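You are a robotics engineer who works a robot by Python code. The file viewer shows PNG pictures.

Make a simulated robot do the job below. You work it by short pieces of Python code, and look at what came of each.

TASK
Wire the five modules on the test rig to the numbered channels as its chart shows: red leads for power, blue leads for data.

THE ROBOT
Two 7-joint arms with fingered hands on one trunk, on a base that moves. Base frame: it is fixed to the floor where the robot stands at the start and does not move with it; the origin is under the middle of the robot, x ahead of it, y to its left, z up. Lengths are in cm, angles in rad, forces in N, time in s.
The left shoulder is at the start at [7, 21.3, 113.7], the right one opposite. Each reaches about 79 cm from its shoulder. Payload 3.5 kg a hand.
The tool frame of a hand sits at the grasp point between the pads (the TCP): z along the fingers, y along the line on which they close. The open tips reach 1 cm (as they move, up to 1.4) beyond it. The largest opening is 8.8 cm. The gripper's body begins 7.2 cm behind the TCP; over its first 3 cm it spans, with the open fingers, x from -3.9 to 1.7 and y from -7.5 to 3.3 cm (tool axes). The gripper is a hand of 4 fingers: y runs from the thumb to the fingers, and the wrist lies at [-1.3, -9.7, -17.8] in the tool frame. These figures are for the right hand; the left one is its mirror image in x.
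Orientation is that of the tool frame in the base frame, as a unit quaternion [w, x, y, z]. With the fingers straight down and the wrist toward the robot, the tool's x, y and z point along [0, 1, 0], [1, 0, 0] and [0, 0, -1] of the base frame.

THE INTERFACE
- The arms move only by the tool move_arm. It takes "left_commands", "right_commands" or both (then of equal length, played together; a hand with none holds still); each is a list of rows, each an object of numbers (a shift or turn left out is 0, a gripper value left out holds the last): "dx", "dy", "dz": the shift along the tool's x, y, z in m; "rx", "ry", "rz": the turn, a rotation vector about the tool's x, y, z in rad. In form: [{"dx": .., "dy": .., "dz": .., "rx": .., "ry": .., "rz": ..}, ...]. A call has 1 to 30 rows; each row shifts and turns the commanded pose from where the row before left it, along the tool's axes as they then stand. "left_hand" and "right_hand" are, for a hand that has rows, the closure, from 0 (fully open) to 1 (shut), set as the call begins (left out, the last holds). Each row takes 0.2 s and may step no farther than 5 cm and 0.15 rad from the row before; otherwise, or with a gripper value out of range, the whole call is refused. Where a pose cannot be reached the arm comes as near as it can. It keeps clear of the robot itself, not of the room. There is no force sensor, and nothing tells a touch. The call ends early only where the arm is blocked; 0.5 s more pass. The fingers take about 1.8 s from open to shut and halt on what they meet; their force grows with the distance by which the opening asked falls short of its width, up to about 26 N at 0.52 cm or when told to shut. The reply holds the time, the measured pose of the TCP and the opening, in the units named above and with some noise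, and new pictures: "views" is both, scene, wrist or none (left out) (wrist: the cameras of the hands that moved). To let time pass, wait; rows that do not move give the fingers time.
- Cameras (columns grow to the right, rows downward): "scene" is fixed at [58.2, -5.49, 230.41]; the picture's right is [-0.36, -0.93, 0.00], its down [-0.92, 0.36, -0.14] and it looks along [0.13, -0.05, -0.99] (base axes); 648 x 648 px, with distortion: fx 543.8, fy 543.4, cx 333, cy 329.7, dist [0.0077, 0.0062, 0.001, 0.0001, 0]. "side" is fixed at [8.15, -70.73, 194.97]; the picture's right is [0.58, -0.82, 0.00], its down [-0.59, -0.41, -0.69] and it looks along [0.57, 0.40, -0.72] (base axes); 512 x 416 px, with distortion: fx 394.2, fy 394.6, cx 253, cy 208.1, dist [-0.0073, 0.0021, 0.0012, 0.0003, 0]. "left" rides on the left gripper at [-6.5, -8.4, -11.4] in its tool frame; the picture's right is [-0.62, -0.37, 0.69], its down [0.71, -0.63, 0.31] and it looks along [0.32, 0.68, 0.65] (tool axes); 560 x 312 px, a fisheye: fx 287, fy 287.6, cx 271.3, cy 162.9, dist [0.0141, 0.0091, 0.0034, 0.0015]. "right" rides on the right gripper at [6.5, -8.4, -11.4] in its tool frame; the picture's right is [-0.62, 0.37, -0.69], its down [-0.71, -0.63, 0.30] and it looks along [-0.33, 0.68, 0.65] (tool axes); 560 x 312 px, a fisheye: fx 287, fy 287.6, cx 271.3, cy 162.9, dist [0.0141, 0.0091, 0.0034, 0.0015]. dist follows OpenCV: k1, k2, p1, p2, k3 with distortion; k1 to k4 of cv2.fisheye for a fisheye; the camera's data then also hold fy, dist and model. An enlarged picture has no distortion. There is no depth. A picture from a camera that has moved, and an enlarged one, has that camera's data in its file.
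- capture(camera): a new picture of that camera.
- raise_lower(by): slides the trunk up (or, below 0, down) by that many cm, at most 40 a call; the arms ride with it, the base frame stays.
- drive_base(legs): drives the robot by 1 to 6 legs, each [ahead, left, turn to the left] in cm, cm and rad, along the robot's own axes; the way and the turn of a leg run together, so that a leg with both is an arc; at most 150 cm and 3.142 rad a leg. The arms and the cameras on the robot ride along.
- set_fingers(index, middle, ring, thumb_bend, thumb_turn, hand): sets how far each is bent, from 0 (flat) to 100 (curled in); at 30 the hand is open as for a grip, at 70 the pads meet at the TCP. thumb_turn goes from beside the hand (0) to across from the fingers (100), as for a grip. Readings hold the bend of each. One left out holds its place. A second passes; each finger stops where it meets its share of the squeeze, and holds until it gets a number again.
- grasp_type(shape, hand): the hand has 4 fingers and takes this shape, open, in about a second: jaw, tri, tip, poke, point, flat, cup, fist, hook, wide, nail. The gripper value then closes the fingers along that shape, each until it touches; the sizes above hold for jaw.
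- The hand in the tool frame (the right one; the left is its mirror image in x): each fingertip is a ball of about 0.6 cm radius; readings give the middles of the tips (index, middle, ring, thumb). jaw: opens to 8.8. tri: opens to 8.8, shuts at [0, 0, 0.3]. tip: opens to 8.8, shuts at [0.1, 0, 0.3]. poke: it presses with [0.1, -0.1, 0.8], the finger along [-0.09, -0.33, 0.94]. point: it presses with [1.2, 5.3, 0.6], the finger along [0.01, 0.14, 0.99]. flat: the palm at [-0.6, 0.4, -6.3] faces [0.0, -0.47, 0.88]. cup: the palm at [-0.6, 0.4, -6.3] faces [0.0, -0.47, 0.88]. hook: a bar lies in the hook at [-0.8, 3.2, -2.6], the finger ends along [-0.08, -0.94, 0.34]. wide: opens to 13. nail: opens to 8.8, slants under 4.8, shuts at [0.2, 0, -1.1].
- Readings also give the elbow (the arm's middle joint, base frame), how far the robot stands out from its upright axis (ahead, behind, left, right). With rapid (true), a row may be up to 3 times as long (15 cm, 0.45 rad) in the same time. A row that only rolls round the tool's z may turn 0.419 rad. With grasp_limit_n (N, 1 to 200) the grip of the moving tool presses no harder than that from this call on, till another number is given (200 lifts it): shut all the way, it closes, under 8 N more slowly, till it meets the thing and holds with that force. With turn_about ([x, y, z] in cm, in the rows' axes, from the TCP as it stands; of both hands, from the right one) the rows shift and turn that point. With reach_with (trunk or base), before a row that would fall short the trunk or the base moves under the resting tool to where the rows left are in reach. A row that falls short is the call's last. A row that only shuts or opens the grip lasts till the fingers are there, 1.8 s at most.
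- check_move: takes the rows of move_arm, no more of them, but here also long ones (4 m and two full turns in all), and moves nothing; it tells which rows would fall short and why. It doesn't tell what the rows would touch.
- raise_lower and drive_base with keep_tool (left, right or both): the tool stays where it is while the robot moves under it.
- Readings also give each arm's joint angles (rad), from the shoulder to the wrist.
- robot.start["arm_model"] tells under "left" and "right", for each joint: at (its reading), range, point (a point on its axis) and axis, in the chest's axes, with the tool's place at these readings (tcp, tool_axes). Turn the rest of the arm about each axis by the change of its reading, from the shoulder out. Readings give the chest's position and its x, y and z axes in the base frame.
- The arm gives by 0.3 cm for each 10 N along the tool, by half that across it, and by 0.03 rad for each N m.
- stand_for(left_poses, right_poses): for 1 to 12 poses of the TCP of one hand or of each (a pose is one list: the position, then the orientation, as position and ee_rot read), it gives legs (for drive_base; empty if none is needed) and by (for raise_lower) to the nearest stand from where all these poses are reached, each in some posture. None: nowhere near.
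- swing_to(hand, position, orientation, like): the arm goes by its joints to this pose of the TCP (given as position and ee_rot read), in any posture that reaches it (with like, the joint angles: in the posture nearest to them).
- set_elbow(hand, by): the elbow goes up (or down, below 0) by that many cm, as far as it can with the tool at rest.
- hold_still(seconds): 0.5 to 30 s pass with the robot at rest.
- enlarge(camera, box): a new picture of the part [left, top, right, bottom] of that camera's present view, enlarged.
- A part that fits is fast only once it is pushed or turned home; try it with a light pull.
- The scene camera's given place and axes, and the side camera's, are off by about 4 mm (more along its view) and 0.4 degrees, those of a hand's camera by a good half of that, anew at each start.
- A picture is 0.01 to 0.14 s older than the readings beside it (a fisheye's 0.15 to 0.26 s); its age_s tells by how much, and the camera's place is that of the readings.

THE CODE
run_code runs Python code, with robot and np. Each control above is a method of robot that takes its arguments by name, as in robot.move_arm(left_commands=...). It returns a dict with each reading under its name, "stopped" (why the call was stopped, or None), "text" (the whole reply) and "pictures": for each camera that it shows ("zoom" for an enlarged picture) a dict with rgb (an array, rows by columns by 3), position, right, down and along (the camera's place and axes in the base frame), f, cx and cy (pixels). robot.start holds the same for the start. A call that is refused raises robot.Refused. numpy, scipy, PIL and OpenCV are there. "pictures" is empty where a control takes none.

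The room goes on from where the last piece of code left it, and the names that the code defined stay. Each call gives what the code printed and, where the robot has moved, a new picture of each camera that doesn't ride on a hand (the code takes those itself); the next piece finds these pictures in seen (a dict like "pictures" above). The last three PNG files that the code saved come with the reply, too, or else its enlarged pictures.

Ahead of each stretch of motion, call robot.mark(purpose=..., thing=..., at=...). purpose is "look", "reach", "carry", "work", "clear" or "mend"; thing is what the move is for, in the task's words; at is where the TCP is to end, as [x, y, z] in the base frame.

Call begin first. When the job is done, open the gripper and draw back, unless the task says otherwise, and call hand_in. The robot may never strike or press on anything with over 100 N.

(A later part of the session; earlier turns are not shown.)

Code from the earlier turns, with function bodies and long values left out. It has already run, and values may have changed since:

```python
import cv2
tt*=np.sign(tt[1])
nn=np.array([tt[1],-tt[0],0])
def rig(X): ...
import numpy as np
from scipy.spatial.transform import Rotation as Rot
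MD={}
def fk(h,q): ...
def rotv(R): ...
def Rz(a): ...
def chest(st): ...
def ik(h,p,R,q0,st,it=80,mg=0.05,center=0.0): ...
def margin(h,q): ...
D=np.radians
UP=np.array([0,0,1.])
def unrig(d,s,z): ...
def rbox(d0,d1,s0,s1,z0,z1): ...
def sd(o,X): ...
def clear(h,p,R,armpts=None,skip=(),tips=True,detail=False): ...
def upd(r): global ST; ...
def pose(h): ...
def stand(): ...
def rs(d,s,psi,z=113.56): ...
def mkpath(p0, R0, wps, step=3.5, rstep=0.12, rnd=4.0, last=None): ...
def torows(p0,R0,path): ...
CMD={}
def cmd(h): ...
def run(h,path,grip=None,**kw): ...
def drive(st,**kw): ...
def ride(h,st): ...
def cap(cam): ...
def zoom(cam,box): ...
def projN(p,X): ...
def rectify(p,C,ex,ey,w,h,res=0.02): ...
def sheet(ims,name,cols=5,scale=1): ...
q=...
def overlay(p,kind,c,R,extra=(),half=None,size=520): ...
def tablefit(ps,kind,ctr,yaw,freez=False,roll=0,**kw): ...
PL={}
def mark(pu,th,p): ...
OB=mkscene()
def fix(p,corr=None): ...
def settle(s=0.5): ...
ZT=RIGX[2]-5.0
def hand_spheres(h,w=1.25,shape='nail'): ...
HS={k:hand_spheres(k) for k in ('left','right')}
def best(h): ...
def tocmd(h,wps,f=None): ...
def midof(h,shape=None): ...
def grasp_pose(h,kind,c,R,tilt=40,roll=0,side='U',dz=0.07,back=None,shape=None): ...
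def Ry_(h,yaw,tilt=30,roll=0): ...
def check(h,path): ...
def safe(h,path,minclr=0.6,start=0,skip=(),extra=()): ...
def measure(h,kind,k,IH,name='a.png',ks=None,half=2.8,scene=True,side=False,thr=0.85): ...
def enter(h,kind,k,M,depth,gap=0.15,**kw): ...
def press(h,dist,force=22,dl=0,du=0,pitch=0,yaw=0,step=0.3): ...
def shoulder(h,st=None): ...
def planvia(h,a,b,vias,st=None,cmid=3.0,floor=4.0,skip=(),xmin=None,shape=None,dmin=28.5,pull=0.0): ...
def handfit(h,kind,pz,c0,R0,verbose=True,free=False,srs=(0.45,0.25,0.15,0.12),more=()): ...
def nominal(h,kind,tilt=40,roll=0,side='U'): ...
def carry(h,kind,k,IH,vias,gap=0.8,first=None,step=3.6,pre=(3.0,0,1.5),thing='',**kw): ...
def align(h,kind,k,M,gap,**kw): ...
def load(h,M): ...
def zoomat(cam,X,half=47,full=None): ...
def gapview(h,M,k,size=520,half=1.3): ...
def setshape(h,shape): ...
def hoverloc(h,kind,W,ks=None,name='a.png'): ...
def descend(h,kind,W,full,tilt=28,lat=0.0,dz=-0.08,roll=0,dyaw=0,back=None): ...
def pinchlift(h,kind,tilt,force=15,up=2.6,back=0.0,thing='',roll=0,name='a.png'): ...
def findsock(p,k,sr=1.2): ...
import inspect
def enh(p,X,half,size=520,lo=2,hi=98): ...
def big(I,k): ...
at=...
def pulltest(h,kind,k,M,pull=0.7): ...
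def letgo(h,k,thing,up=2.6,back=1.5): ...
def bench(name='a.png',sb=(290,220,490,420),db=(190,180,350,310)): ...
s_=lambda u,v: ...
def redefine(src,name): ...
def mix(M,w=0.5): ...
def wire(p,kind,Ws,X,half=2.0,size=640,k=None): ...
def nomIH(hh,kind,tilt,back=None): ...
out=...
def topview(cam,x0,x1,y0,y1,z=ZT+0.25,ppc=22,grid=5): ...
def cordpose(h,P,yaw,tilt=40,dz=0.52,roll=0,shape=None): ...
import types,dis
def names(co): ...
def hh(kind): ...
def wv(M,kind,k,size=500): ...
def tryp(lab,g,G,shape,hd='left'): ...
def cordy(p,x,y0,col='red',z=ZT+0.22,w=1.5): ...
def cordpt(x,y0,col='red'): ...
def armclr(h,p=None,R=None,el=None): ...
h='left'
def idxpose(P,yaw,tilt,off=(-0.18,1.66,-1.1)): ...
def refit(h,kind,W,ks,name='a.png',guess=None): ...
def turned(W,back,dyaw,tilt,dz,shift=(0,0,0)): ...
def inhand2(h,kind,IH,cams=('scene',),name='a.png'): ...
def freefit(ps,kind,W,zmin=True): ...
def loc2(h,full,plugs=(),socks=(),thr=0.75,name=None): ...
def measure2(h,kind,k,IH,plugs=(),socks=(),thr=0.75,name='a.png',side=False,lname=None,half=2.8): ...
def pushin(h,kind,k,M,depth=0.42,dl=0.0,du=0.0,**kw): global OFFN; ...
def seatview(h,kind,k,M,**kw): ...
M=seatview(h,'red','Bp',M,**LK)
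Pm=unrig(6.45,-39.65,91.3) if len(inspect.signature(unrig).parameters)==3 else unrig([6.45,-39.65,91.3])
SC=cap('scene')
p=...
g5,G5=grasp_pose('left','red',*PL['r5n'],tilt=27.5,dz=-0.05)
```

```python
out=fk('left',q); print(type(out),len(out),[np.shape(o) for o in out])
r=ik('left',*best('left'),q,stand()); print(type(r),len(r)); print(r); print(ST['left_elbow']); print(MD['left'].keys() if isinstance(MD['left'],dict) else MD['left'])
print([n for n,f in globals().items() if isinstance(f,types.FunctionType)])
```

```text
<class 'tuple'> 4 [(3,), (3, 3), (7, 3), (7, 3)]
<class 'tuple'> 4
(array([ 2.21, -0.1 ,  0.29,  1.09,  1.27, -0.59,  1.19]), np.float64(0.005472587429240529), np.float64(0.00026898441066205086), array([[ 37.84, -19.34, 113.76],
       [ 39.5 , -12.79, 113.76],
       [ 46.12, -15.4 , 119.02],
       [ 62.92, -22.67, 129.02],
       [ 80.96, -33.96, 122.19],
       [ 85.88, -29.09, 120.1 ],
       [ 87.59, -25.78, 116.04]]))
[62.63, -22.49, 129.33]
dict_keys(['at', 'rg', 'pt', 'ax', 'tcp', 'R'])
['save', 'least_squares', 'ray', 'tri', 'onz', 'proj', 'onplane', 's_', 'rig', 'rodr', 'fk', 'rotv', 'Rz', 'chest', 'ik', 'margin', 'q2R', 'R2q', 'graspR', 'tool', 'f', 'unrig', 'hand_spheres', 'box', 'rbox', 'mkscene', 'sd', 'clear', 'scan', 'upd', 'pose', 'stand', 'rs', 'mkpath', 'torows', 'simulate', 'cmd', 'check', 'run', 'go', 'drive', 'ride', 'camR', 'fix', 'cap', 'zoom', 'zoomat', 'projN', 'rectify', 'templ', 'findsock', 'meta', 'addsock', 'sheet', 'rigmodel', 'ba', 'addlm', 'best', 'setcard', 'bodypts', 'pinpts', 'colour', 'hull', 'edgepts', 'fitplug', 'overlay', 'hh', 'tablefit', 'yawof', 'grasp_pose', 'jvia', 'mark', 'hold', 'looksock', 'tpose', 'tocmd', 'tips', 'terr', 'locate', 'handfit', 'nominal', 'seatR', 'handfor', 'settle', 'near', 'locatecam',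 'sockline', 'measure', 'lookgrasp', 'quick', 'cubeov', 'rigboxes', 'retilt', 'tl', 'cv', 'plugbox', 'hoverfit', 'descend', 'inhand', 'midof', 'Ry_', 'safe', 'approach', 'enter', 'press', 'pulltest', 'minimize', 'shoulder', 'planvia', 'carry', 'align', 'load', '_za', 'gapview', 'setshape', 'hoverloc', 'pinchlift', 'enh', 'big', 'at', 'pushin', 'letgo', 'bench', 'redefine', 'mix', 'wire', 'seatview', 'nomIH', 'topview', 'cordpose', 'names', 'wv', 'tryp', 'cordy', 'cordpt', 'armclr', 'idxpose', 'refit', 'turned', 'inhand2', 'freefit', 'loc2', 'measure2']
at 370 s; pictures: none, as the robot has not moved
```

```python
def armpts_clr(P,keys=None):
    el,wr=P[3],P[5]; X=np.vstack([[wr+(el-wr)*t for t in np.linspace(0,1,14)],[P[1]+(el-P[1])*t for t in np.linspace(0.2,1,6)],P[6:7]]); rad=np.r_[np.linspace(3.6,4.4,14),np.full(6,5.2),3.6]
    d={k:float((sd(o,X)-rad).min()) for k,o in OB.items() if keys is None or k in keys}; k=min(d,key=d.get); return round(d[k],1),k
rng=np.random.default_rng(0)
seeds=[np.array(x,float) for x in([2.0,0.3,0.5,1.2,0.3,0.3,0],[1.7,0.8,1.0,1.2,0.3,0.3,-0.5],[1.5,0.6,1.4,1.0,-0.3,0.3,-0.5],[2.2,0.3,0,1.0,0,0,0],[1.4,0.3,1.8,1.0,0,0,-0.5])]
for s,psi,z in[(55,-70,113.6),(62,-70,113.6),(68,-70,113.6),(62,-50,113.6),(55,-45,113.6),(68,-85,113.6),(62,-70,105),(68,-70,105)]:
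    st=rs(68.5,s,psi,z); o=[]
    for q0 in seeds:
        qq,ep,er,P=ik('left',g5,G5,q0,st)
        if ep<0.1 and er<0.01: o.append('el %s clr %s m%.2f'%(np.round(P[3]),armpts_clr(P),margin('left',qq)))
    print(s,psi,z,'dist %.1f'%np.linalg.norm(shoulder('left',st)-(g5+G5@np.array([1.26,-9.69,-17.79]))),*o,sep='\n   ')
```

```text
Traceback (most recent call last):
  File "code174", line 10, in <module>
    if ep<0.1 and er<0.01: o.append('el %s clr %s m%.2f'%(np.round(P[3]),armpts_clr(P),margin('left',qq)))
                                    ~~~~~~~~~~~~~~~~~~~~^~~~~~~~~~~~~~~~~~~~~~~~~~~~~~~~~~~~~~~~~~~~~~~~~
TypeError: only length-1 arrays can be converted to Python scalars
at 370 s; pictures: none, as the robot has not moved
```

```python
for s,psi,z in[(55,-70,113.6),(62,-70,113.6),(68,-70,113.6),(62,-50,113.6),(55,-45,113.6),(68,-85,113.6),(62,-70,105),(68,-70,105)]:
    st=rs(68.5,s,psi,z); o=[]
    for q0 in seeds:
        qq,ep,er,P=ik('left',g5,G5,q0,st)
        if ep<0.1 and er<0.01: o.append('el %s clr %s m%.2f'%(np.round(P[3]),armpts_clr(P),np.min(margin('left',qq))))
    print(s,psi,z,'dist %.1f'%np.linalg.norm(shoulder('left',st)-(g5+G5@np.array([1.26,-9.69,-17.79]))),*o,sep='\n   ')
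```

```text
55
   -70
   113.6
   dist 52.6
   el [ 86.  47. 118.] clr (1.5, 'card') m0.91
   el [ 87.  50. 114.] clr (2.1, 'card') m0.98
   el [ 87.  51. 112.] clr (2.2, 'card') m0.91
   el [ 85.  44. 120.] clr (1.0, 'card') m0.90
   el [ 87.  52. 111.] clr (2.3, 'card') m0.85
62
   -70
   113.6
   dist 55.3
   el [ 85.  48. 116.] clr (1.5, 'card') m0.87
   el [ 86.  50. 113.] clr (2.0, 'card') m0.82
   el [ 86.  51. 112.] clr (2.1, 'card') m0.80
   el [ 84.  46. 117.] clr (1.2, 'card') m0.89
   el [ 86.  51. 110.] clr (2.2, 'card') m0.77
68
   -70
   113.6
   dist 58.2
   el [ 83.  48. 112.] clr (1.5, 'card') m0.47
   el [ 82.  48. 110.] clr (1.4, 'card') m0.31
   el [ 81.  47. 109.] clr (1.2, 'card') m0.17
   el [ 82.  48. 112.] clr (1.4, 'card') m0.52
   el [ 81.  47. 109.] clr (1.2, 'card') m0.17
62
   -50
   113.6
   dist 60.8
55
   -45
   113.6
   dist 59.0
   el [ 79.  46. 108.] clr (0.9, 'card') m0.20
   el [ 79.  45. 108.] clr (0.9, 'card') m0.17
   el [ 79.  45. 108.] clr (0.9, 'card') m0.17
   el [ 80.  46. 109.] clr (1.0, 'card') m0.31
   el [ 79.  45. 108.] clr (0.9, 'card') m0.17
68
   -85
   113.6
   dist 55.5
   el [ 85.  48. 116.] clr (1.5, 'card') m0.85
   el [ 86.  50. 113.] clr (2.0, 'card') m0.80
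   el [ 86.  51. 112.] clr (2.1, 'card') m0.78
   el [ 84.  46. 117.] clr (1.2, 'card') m0.87
   el [ 86.  51. 110.] clr (2.2, 'card') m0.75
62
   -70
   105
   dist 54.0
   el [ 85.  50. 113.] clr (1.8, 'card') m0.86
   el [ 86.  52. 108.] clr (2.3, 'card') m0.73
   el [ 87.  52. 107.] clr (2.4, 'card') m0.65
   el [ 84.  47. 114.] clr (1.4, 'card') m0.82
   el [ 87.  52. 105.] clr (2.5, 'card') m0.60
68
   -70
   105
   dist 56.9
   el [ 83.  49. 110.] clr (1.7, 'card') m0.64
   el [ 84.  50. 107.] clr (1.8, 'card') m0.48
   el [ 84.  49. 106.] clr (1.8, 'card') m0.40
   el [ 82.  49. 111.] clr (1.5, 'card') m0.70
   el [ 84.  49. 105.] clr (1.8, 'card') m0.35
at 370 s; pictures: none, as the robot has not moved
```

```python
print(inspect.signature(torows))
def run2(pl,pr,gl=None,gr=None,**kw):
    n=max(len(pl),len(pr)); pl=list(pl)+[pl[-1]]*(n-len(pl)); pr=list(pr)+[pr[-1]]*(n-len(pr)); assert n<=30
    def rows(h,path):
        p,R=cmd(h); out=[]
        for q_,Q_ in path:
            d=R.T@(q_-p)/100; w=rotv(R.T@Q_); out.append(dict(dx=float(d[0]),dy=float(d[1]),dz=float(d[2]),rx=float(w[0]),ry=float(w[1]),rz=float(w[2]))); p,R=q_,Q_
        return out
    a=dict(left_commands=rows('left',pl),right_commands=rows('right',pr),**kw)
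    if gl is not None: a['left_hand']=gl
    if gr is not None: a['right_hand']=gr
    r=robot.move_arm(**a); upd(r); CMD['left']=pl[-1]; CMD['right']=pr[-1]
    for hd in('left','right'): print(hd,'at',pose(hd)[0],'err',pose(hd)[0]-CMD[hd][0])
    if r['stopped']: print('STOPPED',r['stopped'])
    return r
print(CMD.keys(),type(CMD['left']),CMD.get('right'),cmd('right')[0],pose('right')[0])
SC=cap('scene'); PR0=zoomat('scene',[82.5,-47.4,93],54); PR0s=zoomat('side',[82.5,-47.4,91],43)
th=D(26); Gh=np.c_[tt,nn*np.cos(th)-UP*np.sin(th),-UP*np.cos(th)-nn*np.sin(th)]; print(np.linalg.det(Gh))
def hookp(d,z): return unrig(d,-39.65,z)-Gh@np.array([-0.9,4.95,0.2]),Gh
HS['right']=hand_spheres('right',8.8,'jaw')
for d,z in((5.7,97),(5.7,91.5),(6.6,91.5)): print(clear('right',*hookp(d,z),detail=True))
b=best('right'); mid=(np.array([76,-60,101.5]),Rot.from_rotvec(rotv(Gh@b[1].T)*0.6).as_matrix()@b[1])
pr=mkpath(*cmd('right'),tocmd('right',[mid,hookp(6.3,97.5),hookp(5.7,94),hookp(5.7,91.5)]),step=2.6,rnd=2.5); safe('right',pr,minclr=0.5)
a=best('left'); tl_=(np.array([60,24,106.]),Ry_('left',20,27,0))
pl=mkpath(*cmd('left'),tocmd('left',[(np.array([85,-20,109.]),Ry_('left',-5,25,0)),(np.array([73,-8,113.]),Ry_('left',5,15,0)),(np.array([65,10,110.]),Ry_('left',15,20,0)),tl_]),step=4.0,rnd=5); safe('left',pl,minclr=1.0,start=1); print(len(pl),len(pr))
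```

```text
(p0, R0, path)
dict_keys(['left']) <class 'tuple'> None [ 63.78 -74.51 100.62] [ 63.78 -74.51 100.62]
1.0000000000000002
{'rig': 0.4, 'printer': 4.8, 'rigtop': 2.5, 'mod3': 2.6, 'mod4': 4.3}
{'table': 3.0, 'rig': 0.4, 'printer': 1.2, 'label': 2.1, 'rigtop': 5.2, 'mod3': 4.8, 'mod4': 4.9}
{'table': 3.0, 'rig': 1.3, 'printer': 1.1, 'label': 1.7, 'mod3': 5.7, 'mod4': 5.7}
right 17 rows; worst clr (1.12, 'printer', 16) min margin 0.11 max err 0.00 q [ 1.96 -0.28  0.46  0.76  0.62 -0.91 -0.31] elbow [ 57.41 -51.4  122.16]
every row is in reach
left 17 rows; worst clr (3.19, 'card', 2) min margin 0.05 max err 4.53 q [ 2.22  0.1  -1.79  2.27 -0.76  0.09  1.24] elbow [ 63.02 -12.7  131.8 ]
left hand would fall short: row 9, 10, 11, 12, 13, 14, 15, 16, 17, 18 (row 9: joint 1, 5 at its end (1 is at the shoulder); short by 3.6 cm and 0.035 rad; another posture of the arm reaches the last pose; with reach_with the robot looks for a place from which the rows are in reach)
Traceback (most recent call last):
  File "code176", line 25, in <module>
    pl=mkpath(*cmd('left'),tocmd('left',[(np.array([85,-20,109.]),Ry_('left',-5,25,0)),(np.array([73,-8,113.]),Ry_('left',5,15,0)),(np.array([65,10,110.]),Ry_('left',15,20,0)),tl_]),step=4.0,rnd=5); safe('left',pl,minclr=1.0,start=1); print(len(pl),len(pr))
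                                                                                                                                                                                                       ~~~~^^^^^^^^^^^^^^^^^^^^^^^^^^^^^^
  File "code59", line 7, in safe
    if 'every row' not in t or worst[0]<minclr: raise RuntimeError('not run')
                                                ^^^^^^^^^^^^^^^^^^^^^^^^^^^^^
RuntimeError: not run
at 370 s; pictures: scene, side, 1365_zoom.png, 1367_zoom.png
```

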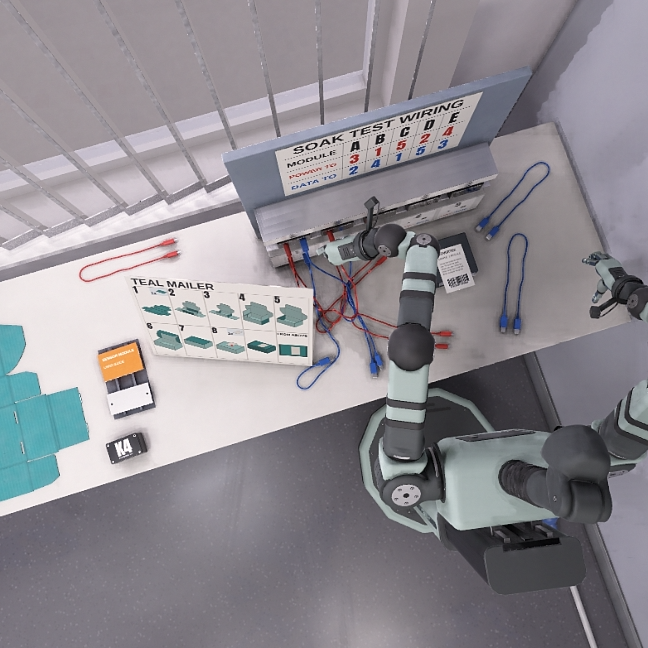

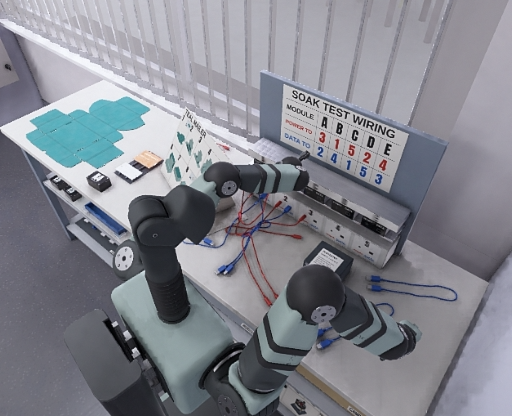

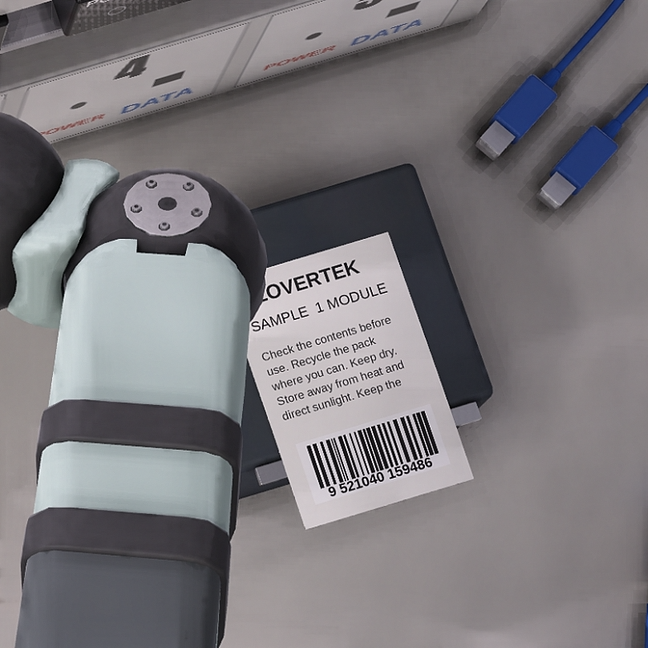

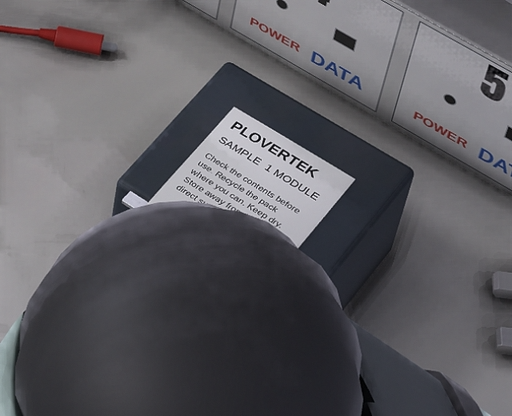

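```python
print(np.round(HS['right'][:30],1))
tl_=(np.array([60,25,102.]),Ry_('left',5,20,0))
V=planvia('left',a,tl_,[(np.array([84,-22,104.]),Ry_('left',-10,18,0)),(np.array([71,-12,100.]),Ry_('left',-10,5,0)),(np.array([69,8,100.]),Ry_('left',0,10,0))],dmin=30,pull=0.3)
pl=mkpath(*cmd('left'),tocmd('left',V+[tl_]),step=4.2,rnd=5); safe('left',pl,minclr=1.0,start=1); print(len(pl),len(pr))
```

```text
[[-0.   8.8  0.3  0.6]
 [ 0.   9.1 -0.   0.6]
 [ 0.1  9.4 -0.4  0.6]
 [ 0.2  9.7 -0.7  0.6]
 [ 0.2  9.7 -0.7  0.6]
 [ 0.2  9.  -1.3  0.7]
 [ 0.3  8.3 -1.9  0.7]
 [ 0.4  7.6 -2.5  0.7]
 [ 0.4  7.6 -2.5  0.7]
 [ 0.5  5.8 -3.6  0.8]
 [ 0.6  4.1 -4.6  0.8]
 [ 0.7  2.3 -5.7  0.8]
 [-0.  -8.8  0.3  0.6]
 [ 0.1 -9.1 -0.2  0.7]
 [ 0.1 -9.4 -0.7  0.7]
 [ 0.2 -9.7 -1.2  0.8]
 [ 0.2 -9.7 -1.2  0.8]
 [ 0.3 -9.  -2.1  0.8]
 [ 0.3 -8.2 -2.9  0.9]
 [ 0.4 -7.5 -3.8  0.9]
 [ 0.4 -7.5 -3.8  0.9]
 [ 0.5 -6.  -4.4  1.1]
 [ 0.5 -4.4 -4.9  1.2]
 [ 0.6 -2.9 -5.5  1.4]
 [ 0.6 -2.9 -5.5  1.4]
 [ 0.6 -2.8 -6.2  1.4]
 [ 0.5 -2.7 -6.8  1.3]
 [ 0.5 -2.6 -7.5  1.3]
 [-0.8 -0.3 -4.   0.6]
 [-0.8 -0.1 -3.6  0.6]]
plan: len 74 min clr-need -0.0 wrist dist 29.9..48.4
[array([ 84.26, -20.9 , 103.73]), array([ 72.94, -11.89, 100.69]), array([ 70.92,   9.23, 100.62])]
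left 16 rows; worst clr (3.1, 'card', 3) min margin 0.12 max err 0.00 q [ 2.26  0.27 -1.74  2.2  -0.83  0.18  0.91] elbow [ 62.52  -7.7  131.73]
every row is in reach
17 17
at 370 s; pictures: scene, side
```

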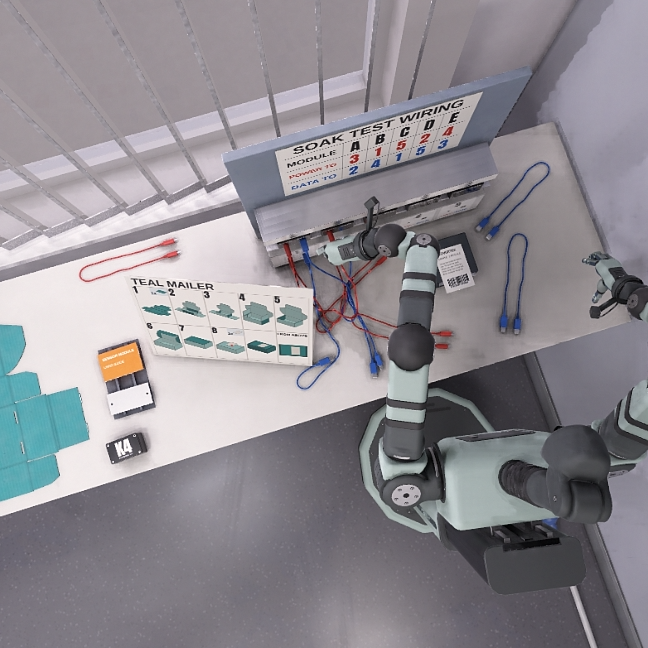

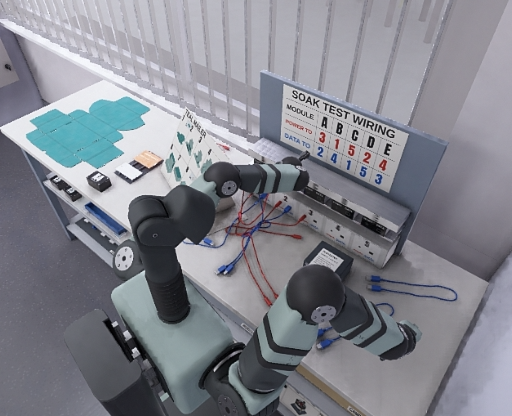

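```python
HS['right']=hand_spheres('right',5.0,'jaw'); print(clear('right',*hookp(5.7,91.5),detail=True)); safe('right',pr,minclr=0.5)
tl_=(np.array([57,28,101.]),Ry_('left',-41,24,0))
V=planvia('left',a,tl_,[(np.array([84,-22,104.]),Ry_('left',-12,18,0)),(np.array([72,-12,100.]),Ry_('left',-22,0,0)),(np.array([69,10,100.]),Ry_('left',-33,10,0))],dmin=29.5,pull=0.3)
pl=mkpath(*cmd('left'),tocmd('left',V+[tl_]),step=4.3,rnd=5); safe('left',pl,minclr=1.0,start=1); print(len(pl),len(pr))
mark('reach','label printer in front of channels 4 and 5',pr[-1][0]); run2(pl,pr); settle()
print(ST['left_joint angles'],ST['left_elbow'])
sheet([big(zoomat('side',[84,-47,93],40)['rgb'],1.3),big(cap('right')['rgb'],1.6)],'a.png',2)
```

```text
{'table': 4.7, 'rig': 3.5, 'printer': 1.1, 'label': 1.4, 'rigtop': 5.2, 'mod3': 4.8, 'mod4': 4.9}
right 17 rows; worst clr (1.12, 'printer', 16) min margin 0.11 max err 0.00 q [ 1.96 -0.28  0.46  0.76  0.62 -0.91 -0.31] elbow [ 57.41 -51.4  122.16]
every row is in reach
plan: len 87 min clr-need -0.0 wrist dist 29.3..48.2
[array([ 84.02, -21.15, 103.89]), array([ 73.51, -13.03, 101.5 ]), array([ 71.55,  10.33, 100.74])]
left 17 rows; worst clr (2.83, 'card', 4) min margin 0.09 max err 0.00 q [ 2.85  0.75 -2.02  1.77 -1.27 -0.07 -0.01] elbow [ 49.25   7.45 133.1 ]
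every row is in reach
18 17
left at [ 57.12  28.4  100.79] err [ 0.29  0.26 -0.14]
right at [ 85.46 -46.62  93.79] err [-0.07  0.13 -0.03]
[2.965, 0.709, -1.981, 1.778, -1.145, -0.136, -0.051] [47.22, 7.36, 134.45]
at 375 s; pictures: scene, side, a.png
```

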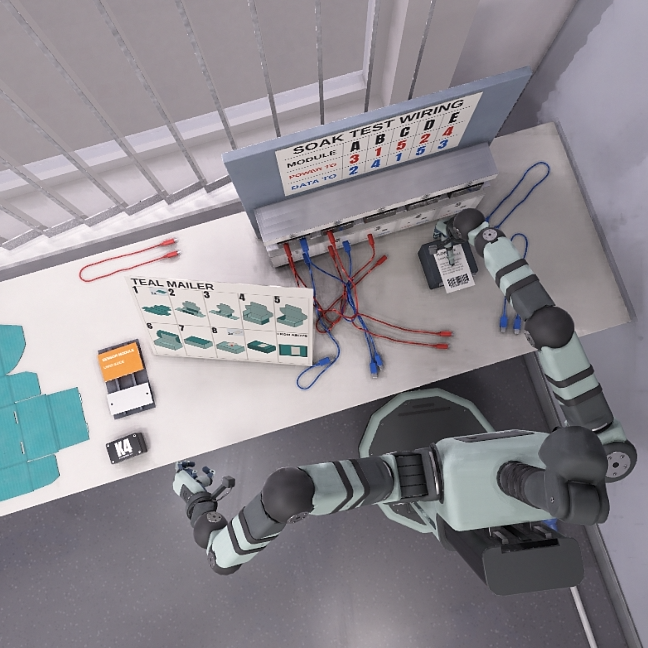

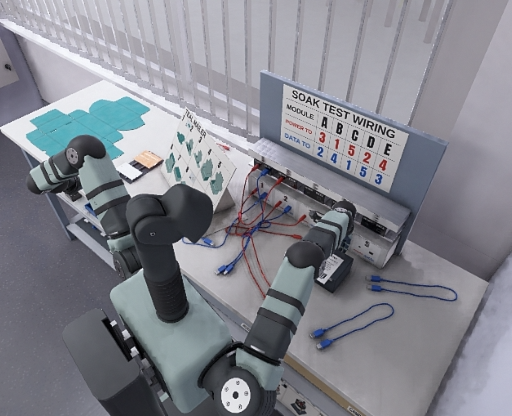

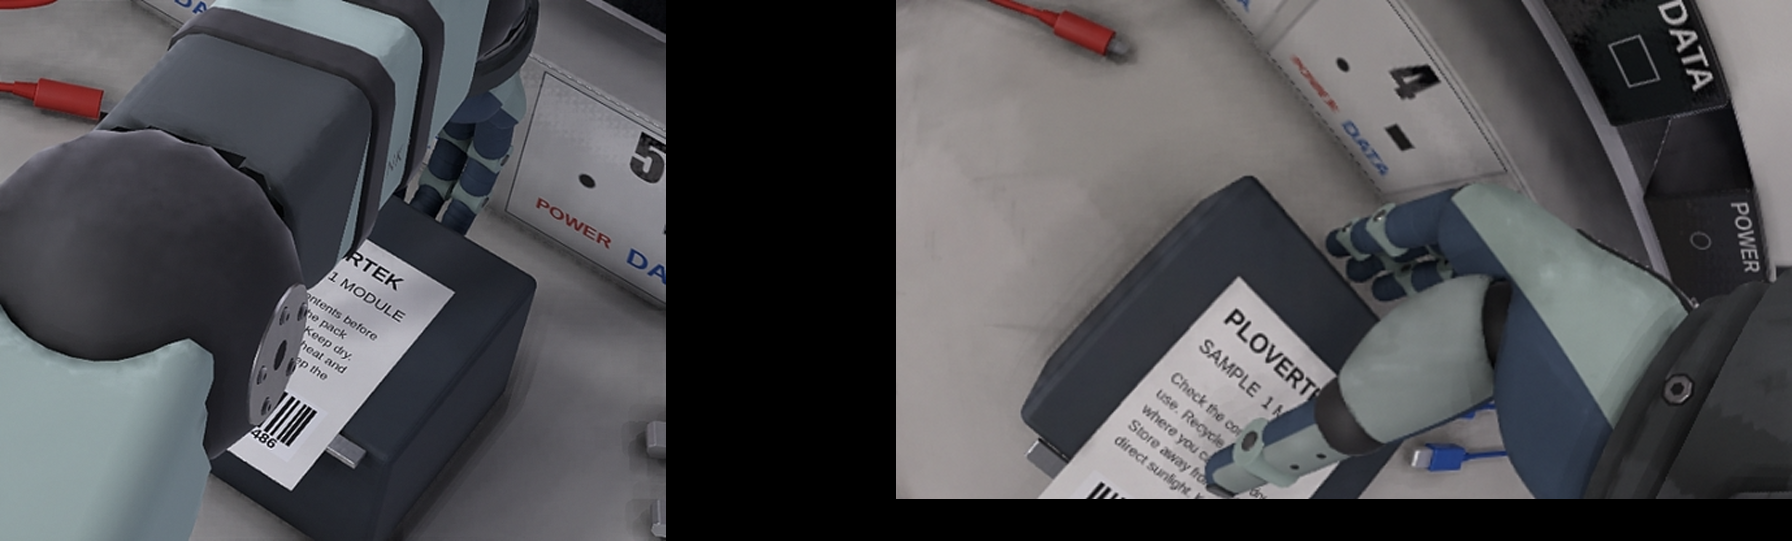

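```python
def printerpos(show=None):
    p=zoomat('scene',[80.5,-47.4,93],54); I=rectify(p,unrig(15,-39.65,93.55),-tt,-nn,8,12.5) if False else None
    q=fix(p); ss=np.arange(-30,-50,-0.04); ds=np.arange(5,28,0.04); S_,D2=np.meshgrid(ss,ds); P=unrig(0,0,93.55)+(-nn)*D2.reshape(-1,1)+tt*S_.reshape(-1,1)
    u=projN(q,P).reshape(*S_.shape,2).astype(np.float32); return cv2.remap(p['rgb'],u[...,0],u[...,1],cv2.INTER_CUBIC)
PI0=printerpos()
def prshift():
    I=printerpos(); g0=PI0.mean(2).astype(np.float32); g1=I.mean(2).astype(np.float32); out=[]
    for (y,x) in((395,175),(395,335)):
        T=g0[y-45:y+35,x-30:x+30]; Mm=cv2.matchTemplate(g1,T,cv2.TM_CCOEFF_NORMED); j,i=np.unravel_index(Mm.argmax(),Mm.shape); out.append((round((j-y+45)*0.04,2),round(-(i-x+30)*0.04,2),round(float(Mm.max()),2)))
    print('printer shift (toward me, left, score) at its left and right:',out); sheet([PI0,I],'a.png',2)
p0,R0=cmd('right'); mark('work','slide the label printer 4 cm clear of channels 4 and 5',p0-nn*5)
run('right',[(p0-nn*x,R0) for x in(0.6,1.1,1.6,2.1)]); settle(); prshift()
```

```text
right t=376.7 at [ 83.82 -46.58  93.92] err [0.38 0.01 0.1 ] rot err deg [ 0.05 -0.58 -0.12] open 8.8
printer shift (toward me, left, score) at its left and right: [(np.float64(0.44), np.float64(-0.04), 0.97), (np.float64(0.4), np.float64(-0.04), 0.99)]
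at 377 s; pictures: scene, side, a.png
```

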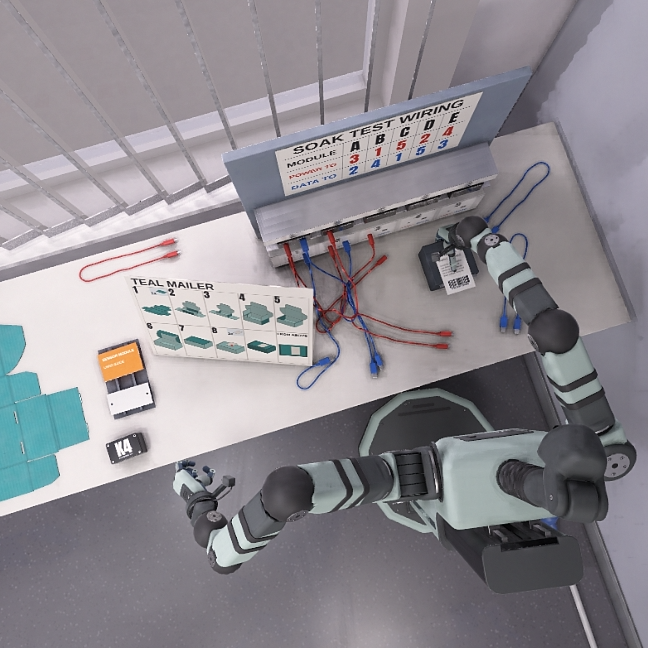

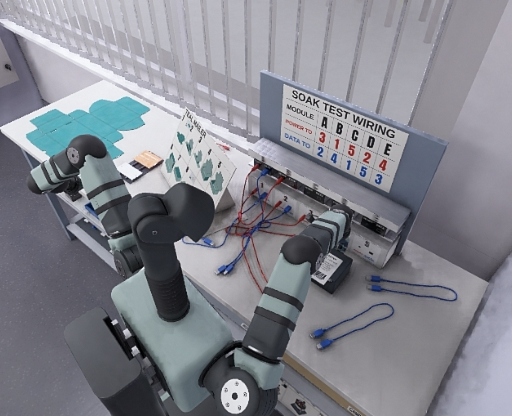

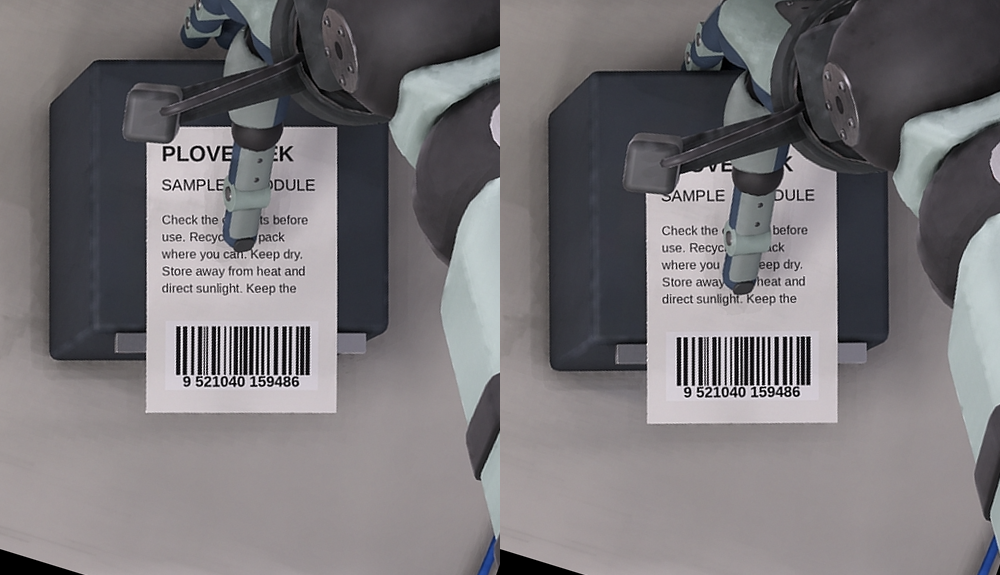

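```python
p0,R0=cmd('right'); run('right',[(p0-nn*x,R0) for x in np.linspace(0.7,3.45,5)]); settle(); prshift()
```

```text
right t=378.9 at [ 80.35 -46.21  94.  ] err [0.35 0.1  0.18] rot err deg [ 0.15 -0.52 -0.06] open 8.27
printer shift (toward me, left, score) at its left and right: [(np.float64(4.28), np.float64(-0.32), 0.93), (np.float64(4.12), np.float64(-0.32), 0.97)]
at 379 s; pictures: scene, side, a.png
```

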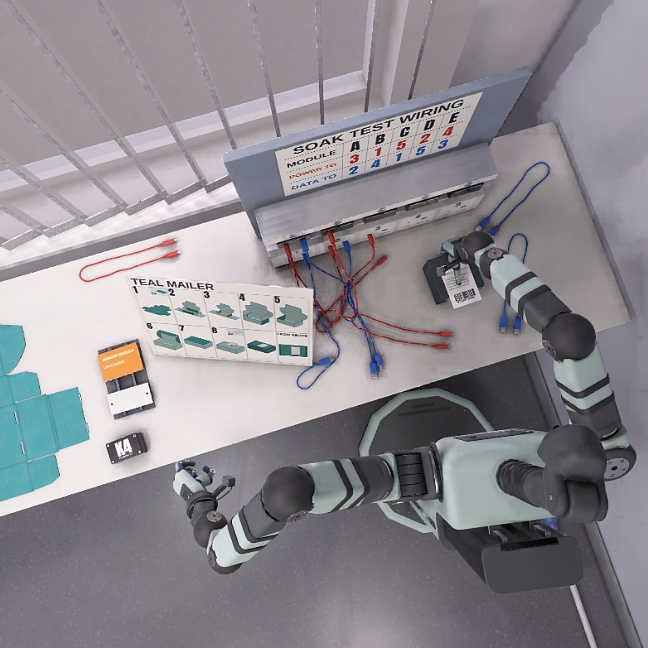

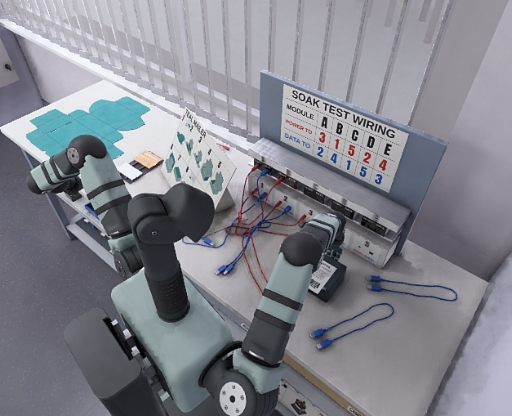

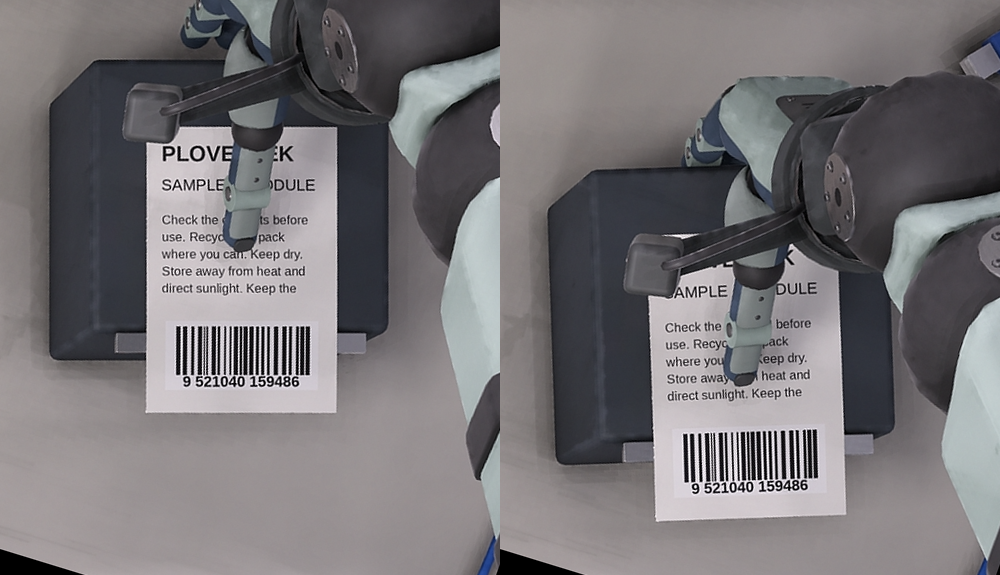

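```python
PRD=4.2
OB['printer']=rbox(7.3+PRD,18.85+PRD,-45.9,-33.8,ZT,93.5); OB['label']=rbox(9.9+PRD,21.7+PRD,-44.0,-35.9,93.0,93.8)
p0,R0=cmd('right'); tr_=(np.array([66.6,-56.2,104.]),Ry_('right',76,0,0))
pr=mkpath(p0,R0,[(p0+nn*1.3,R0),(p0+nn*1.6+UP*5.5,R0)],step=1.5,rnd=1)
pr2=mkpath(*pr[-1],tocmd('right',[tr_]),step=3.5); safe('right',pr+pr2,minclr=0.3,start=1)
mark('clear','label printer',tr_[0]); run('right',pr); run('right',pr2,grip=0.6); HS['right']=hand_spheres('right',2.4,'jaw'); prshift()
def tobase(p,R,st): Q=Rz(st[2]); return Q.T@(p-np.array([st[0],st[1],st[3]-113.6])),Q.T@R
def frombase(p,R,st): Q=Rz(st[2]); return Q@p+np.array([st[0],st[1],st[3]-113.6]),Q@R
def drivesim(st0,st1,poses,qs,n=20):
    dth=st1[2]-st0[2]; ch=np.array(st1[:2])-np.array(st0[:2]); w=[]
    for t in np.linspace(0,1,n+1):
        f=(np.sin(dth*t/2)/np.sin(dth/2)) if abs(dth)>1e-3 else t; xy=np.array(st0[:2])+f*Rz(dth*(t-1)/2)[:2,:2]@ch; st=(xy[0],xy[1],st0[2]+dth*t,st0[3])
        for hd in poses:
            p,R=frombase(*tobase(*poses[hd],st0),st); c=clear(hd,p,R,detail=True); _,_,_,P=ik(hd,p,R,qs[hd],st,it=2); k=min(c,key=c.get) if c else None
            w.append((c[k] if c else 9,k,hd,round(t,2))); w.append(armpts_clr(P)+(hd+' arm',round(t,2)))
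        w.append((rig(np.array([xy[0],xy[1],0]))[0]-60,'base d-60','',round(t,2)))
    w.sort(key=lambda x:x[0]); print([(float(round(x[0],1)),)+x[1:3]+(float(x[3]),) for x in w[:4]])
stR=rs(69.3,51,-71,stand()[3]); qg,ep,er,P=ik('left',g5,G5,seeds[2],stR); print(stR,qg,P[3],armpts_clr(P))
pre=(g5+np.array([-3,17,10.]),G5); qp,ep,er,P=ik('left',*pre,qg,stR); print(qp,ep,P[3],armpts_clr(P))
preA=frombase(*tobase(*pre,stR),stand()); print(preA[0],best('left')[0])
drivesim(stand(),stR,{'left':preA,'right':best('right')},{'left':qp,'right':np.array(ST['right_joint angles'])})
```

```text
right 12 rows; worst clr (2.26, 'printer', 0) min margin 0.21 max err 0.00 q [2.56 0.58 0.99 2.29 1.09 0.01 0.05] elbow [ 40.67 -71.51 134.78]
every row is in reach
right t=381.1 at [ 81.64 -46.38  99.51] err [0.05 0.06 0.19] rot err deg [ 0.05  0.25 -0.28] open 8.7
right t=383.0 at [ 66.25 -56.11 104.07] err [-0.11  0.21  0.26] rot err deg [-0.    0.15 -0.01] open 3.47
printer shift (toward me, left, score) at its left and right: [(np.float64(4.28), np.float64(-0.32), 0.93), (np.float64(4.12), np.float64(-0.32), 0.97)]
(np.float64(33.627702063363955), np.float64(47.45827985087439), np.float64(-1.239183768915974), 113.63) [ 1.53  1.41  1.28  1.14  0.53  0.15 -0.51] [ 85.7   50.09 112.47] (2.0, 'card')
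[ 1.75  1.98  1.59  1.53  0.97  0.18 -0.79] 0.0007711459603520703 [ 80.01  65.25 112.06] (14.0, 'card')
[76.97 26.66 95.64] [ 57.24  28.4  100.76]
[(5.0, 'card', 'left', 0.5), (5.0, 'card', 'left', 0.55), (5.2, 'card', 'left', 0.45), (5.2, 'card', 'left', 0.6)]
at 383 s; pictures: scene, side, a.png
```

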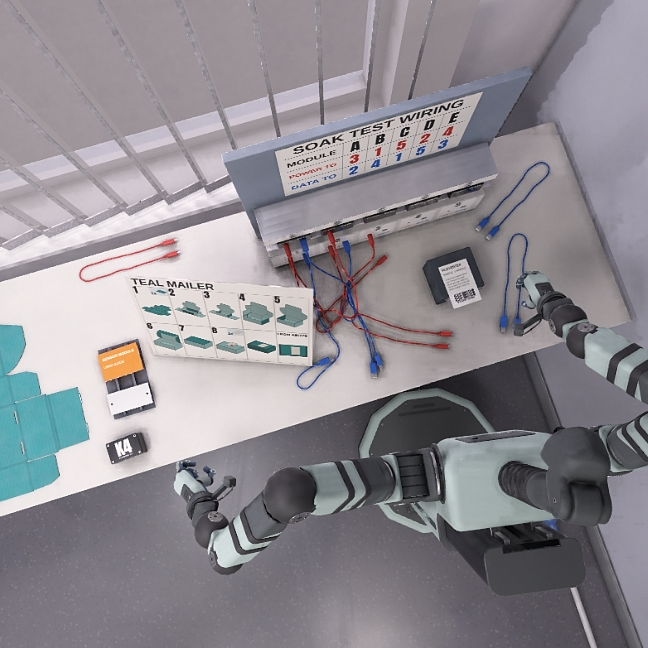

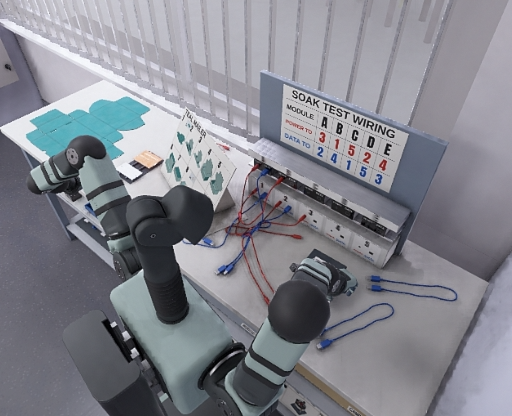

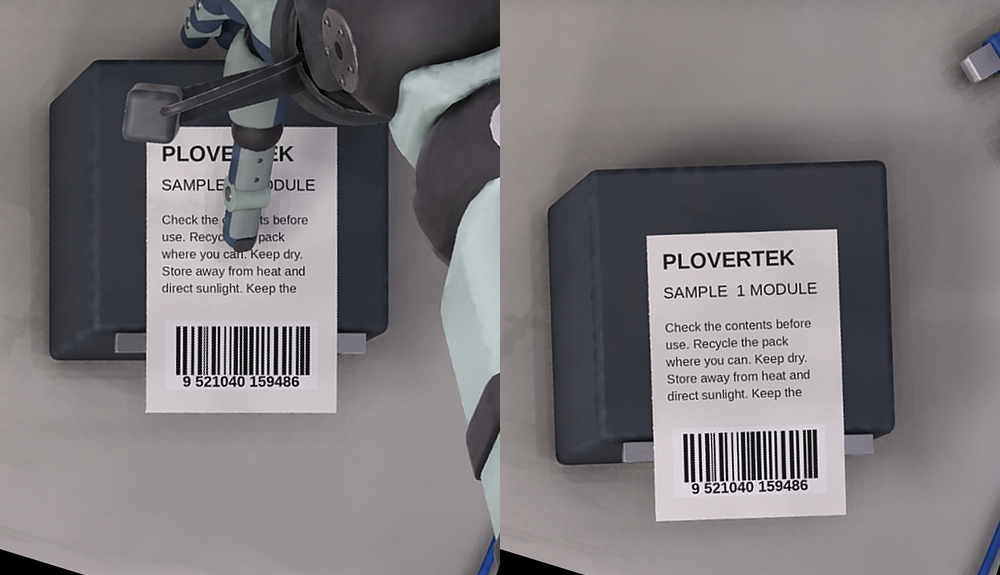

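```python
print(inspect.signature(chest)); 
def fkw(hd,q,st):
    p,R,P,A=fk(hd,q); c=chest(st); 
    cp,cR=c if isinstance(c,tuple) else (c[:3,3],c[:3,:3])
    return cp+cR@p,cR@R,cp+P@cR.T
q0=np.array(ST['left_joint angles']); print(fkw('left',q0,stand())[0],best('left')[0]); print(MD['left']['rg'])
for off in([-3,17,10.],[-8,26,15.],[-10,30,16.]):
    pre=(g5+np.array(off),G5); qp,ep,er,P=ik('left',*pre,qg,stR); preA=frombase(*tobase(*pre,stR),stand()); print(off,preA[0],qp)
    for t in np.linspace(0,1,9):
        p,R,P=fkw('left',q0+(qp-q0)*t,stand()); print('  ',np.round(p),np.round(P[3]),clear('left',p,R,detail=True))
```

```text
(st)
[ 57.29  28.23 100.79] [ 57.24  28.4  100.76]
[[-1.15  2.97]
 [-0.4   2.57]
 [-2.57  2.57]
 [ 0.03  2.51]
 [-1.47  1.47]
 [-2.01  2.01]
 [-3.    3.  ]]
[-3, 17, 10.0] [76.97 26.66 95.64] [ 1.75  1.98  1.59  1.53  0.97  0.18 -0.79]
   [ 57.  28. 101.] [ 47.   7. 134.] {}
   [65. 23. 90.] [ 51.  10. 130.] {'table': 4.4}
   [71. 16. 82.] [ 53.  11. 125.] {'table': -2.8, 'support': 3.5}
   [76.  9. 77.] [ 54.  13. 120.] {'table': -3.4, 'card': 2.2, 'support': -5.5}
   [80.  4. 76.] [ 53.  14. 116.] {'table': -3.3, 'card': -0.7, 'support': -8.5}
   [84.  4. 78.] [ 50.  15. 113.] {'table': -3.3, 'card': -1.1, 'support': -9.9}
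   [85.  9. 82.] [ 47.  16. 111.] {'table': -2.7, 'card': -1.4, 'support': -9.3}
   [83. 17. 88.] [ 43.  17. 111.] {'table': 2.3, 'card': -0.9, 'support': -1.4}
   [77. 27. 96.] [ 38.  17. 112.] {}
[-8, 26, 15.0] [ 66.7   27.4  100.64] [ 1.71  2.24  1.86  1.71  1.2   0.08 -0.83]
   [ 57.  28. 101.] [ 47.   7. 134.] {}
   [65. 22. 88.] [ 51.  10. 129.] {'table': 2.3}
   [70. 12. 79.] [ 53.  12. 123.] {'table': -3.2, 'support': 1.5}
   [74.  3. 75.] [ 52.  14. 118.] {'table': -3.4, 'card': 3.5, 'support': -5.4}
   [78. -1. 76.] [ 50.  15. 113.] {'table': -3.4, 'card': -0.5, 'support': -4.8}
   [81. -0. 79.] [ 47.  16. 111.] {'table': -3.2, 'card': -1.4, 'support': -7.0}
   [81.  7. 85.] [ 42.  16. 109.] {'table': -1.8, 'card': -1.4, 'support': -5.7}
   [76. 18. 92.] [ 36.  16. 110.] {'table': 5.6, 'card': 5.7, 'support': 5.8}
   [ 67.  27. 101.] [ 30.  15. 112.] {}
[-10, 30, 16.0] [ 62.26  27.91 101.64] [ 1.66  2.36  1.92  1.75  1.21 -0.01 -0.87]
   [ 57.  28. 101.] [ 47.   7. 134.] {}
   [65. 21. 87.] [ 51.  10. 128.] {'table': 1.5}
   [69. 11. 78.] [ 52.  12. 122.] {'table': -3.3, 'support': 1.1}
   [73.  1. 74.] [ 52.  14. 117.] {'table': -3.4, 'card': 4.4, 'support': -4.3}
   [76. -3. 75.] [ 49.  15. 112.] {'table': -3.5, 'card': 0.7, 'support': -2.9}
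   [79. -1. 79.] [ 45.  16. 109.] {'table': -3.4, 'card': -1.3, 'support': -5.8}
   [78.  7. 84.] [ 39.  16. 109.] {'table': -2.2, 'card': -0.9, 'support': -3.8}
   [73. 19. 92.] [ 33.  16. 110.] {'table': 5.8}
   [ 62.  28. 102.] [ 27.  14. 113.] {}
at 383 s; pictures: none, as the robot has not moved
```

```python
drivesim(stand(),stR,{'left':best('left'),'right':best('right')},{'left':q0,'right':np.array(ST['right_joint angles'])})
print(frombase(*tobase(*best('left'),stand()),stR)[0],frombase(*tobase(*best('right'),stand()),stR)[0])
mark('reach','red lead behind the card',g5); drive(stR); print(stand(),rig(np.array([*stand()[:2],0])),pose('left')[0],cmd('left')[0])
```

```text
[(9.0, None, 'left', 0.0), (9.0, None, 'right', 0.0), (9.0, None, 'left', 0.05), (9.0, None, 'right', 0.05)]
[100.36  55.35 100.76] [ 34.49   1.57 104.05]
stand [ 34.58  47.79  -1.24 113.57] wanted [ 33.63  47.46  -1.24 113.63] None
(34.58, 47.79, -1.242, 113.57) [68.38 51.41  0.  ] [101.19  55.43 100.71] [101.19  55.43 100.71]
at 388 s; pictures: scene, side
```

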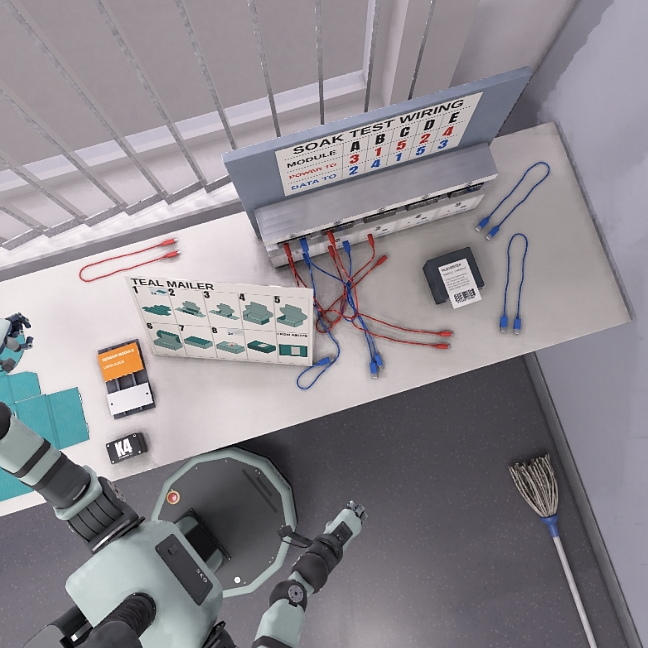

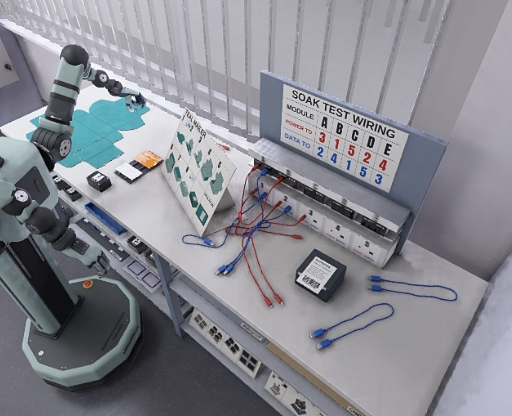

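```python
sheet([topview('scene',54,100,-70,2,ppc=20)],'a.png',1)
a=zoom('side',[228,160,348,258]); sheet([big(a['rgb'],2.2)],'b.png',1)
SC=cap('scene')
for k,kind,uv,yw in[('r3a','red',(445,333),-120),('r3b','red',(441,346),-118),('r2f','red',(382,260),-64),('b2a','blue',(373,368),165),('b2b','blue',(379,362),178),('b3b','blue',(325,362),-88),('b5a','blue',(504,323),160),('b5b','blue',(517,324),160),('b4a','blue',(484,222),120),('b4b','blue',(494,231),120)]:
    c=at(SC,uv); print(k,end=' ')
    try: PL[k]=tablefit([zoomat('scene',c,54),zoomat('side',c,43)],kind,c,D(yw))
    except Exception as e: print(e)
```

```text
r3a fit n [74, 65] med|r| 0.015 inl 0.98
red centre [ 65.25 -40.05  86.78] yaw -112.5 pitch -0.0
r3b fit n [74, 65] med|r| 0.015 inl 0.99
red centre [ 62.57 -37.89  86.78] yaw -114.1 pitch -0.0
r2f fit n [74, 72] med|r| 0.026 inl 0.81
red centre [ 90.17 -31.96  86.78] yaw -68.8 pitch 0.0
b2a fit n [78, 58] med|r| 0.016 inl 0.76
blue centre [ 63.93 -18.76  86.72] yaw 166.1 pitch -0.0
b2b fit n [24, 21] med|r| 0.025 inl 0.76
blue centre [ 64.89 -20.6   86.72] yaw 178.3 pitch 0.0
b3b fit n [79, 63] med|r| 0.014 inl 0.92
blue centre [70.25 -7.41 86.72] yaw -87.9 pitch 0.0
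b5a fit n [71, 68] med|r| 0.021 inl 0.86
blue centre [ 62.48 -55.64  86.72] yaw 150.3 pitch 0.0
b5b fit n [69, 69] med|r| 0.021 inl 0.85
blue centre [ 60.68 -58.76  86.72] yaw 150.3 pitch 0.0
b4a fit n [72, 74] med|r| 0.022 inl 0.84
blue centre [ 89.59 -61.75  86.72] yaw 116.4 pitch -0.0
b4b fit n [72, 74] med|r| 0.020 inl 0.94
blue centre [ 86.36 -63.34  86.72] yaw 116.6 pitch -0.0
at 388 s; pictures: a.png, b.png
```

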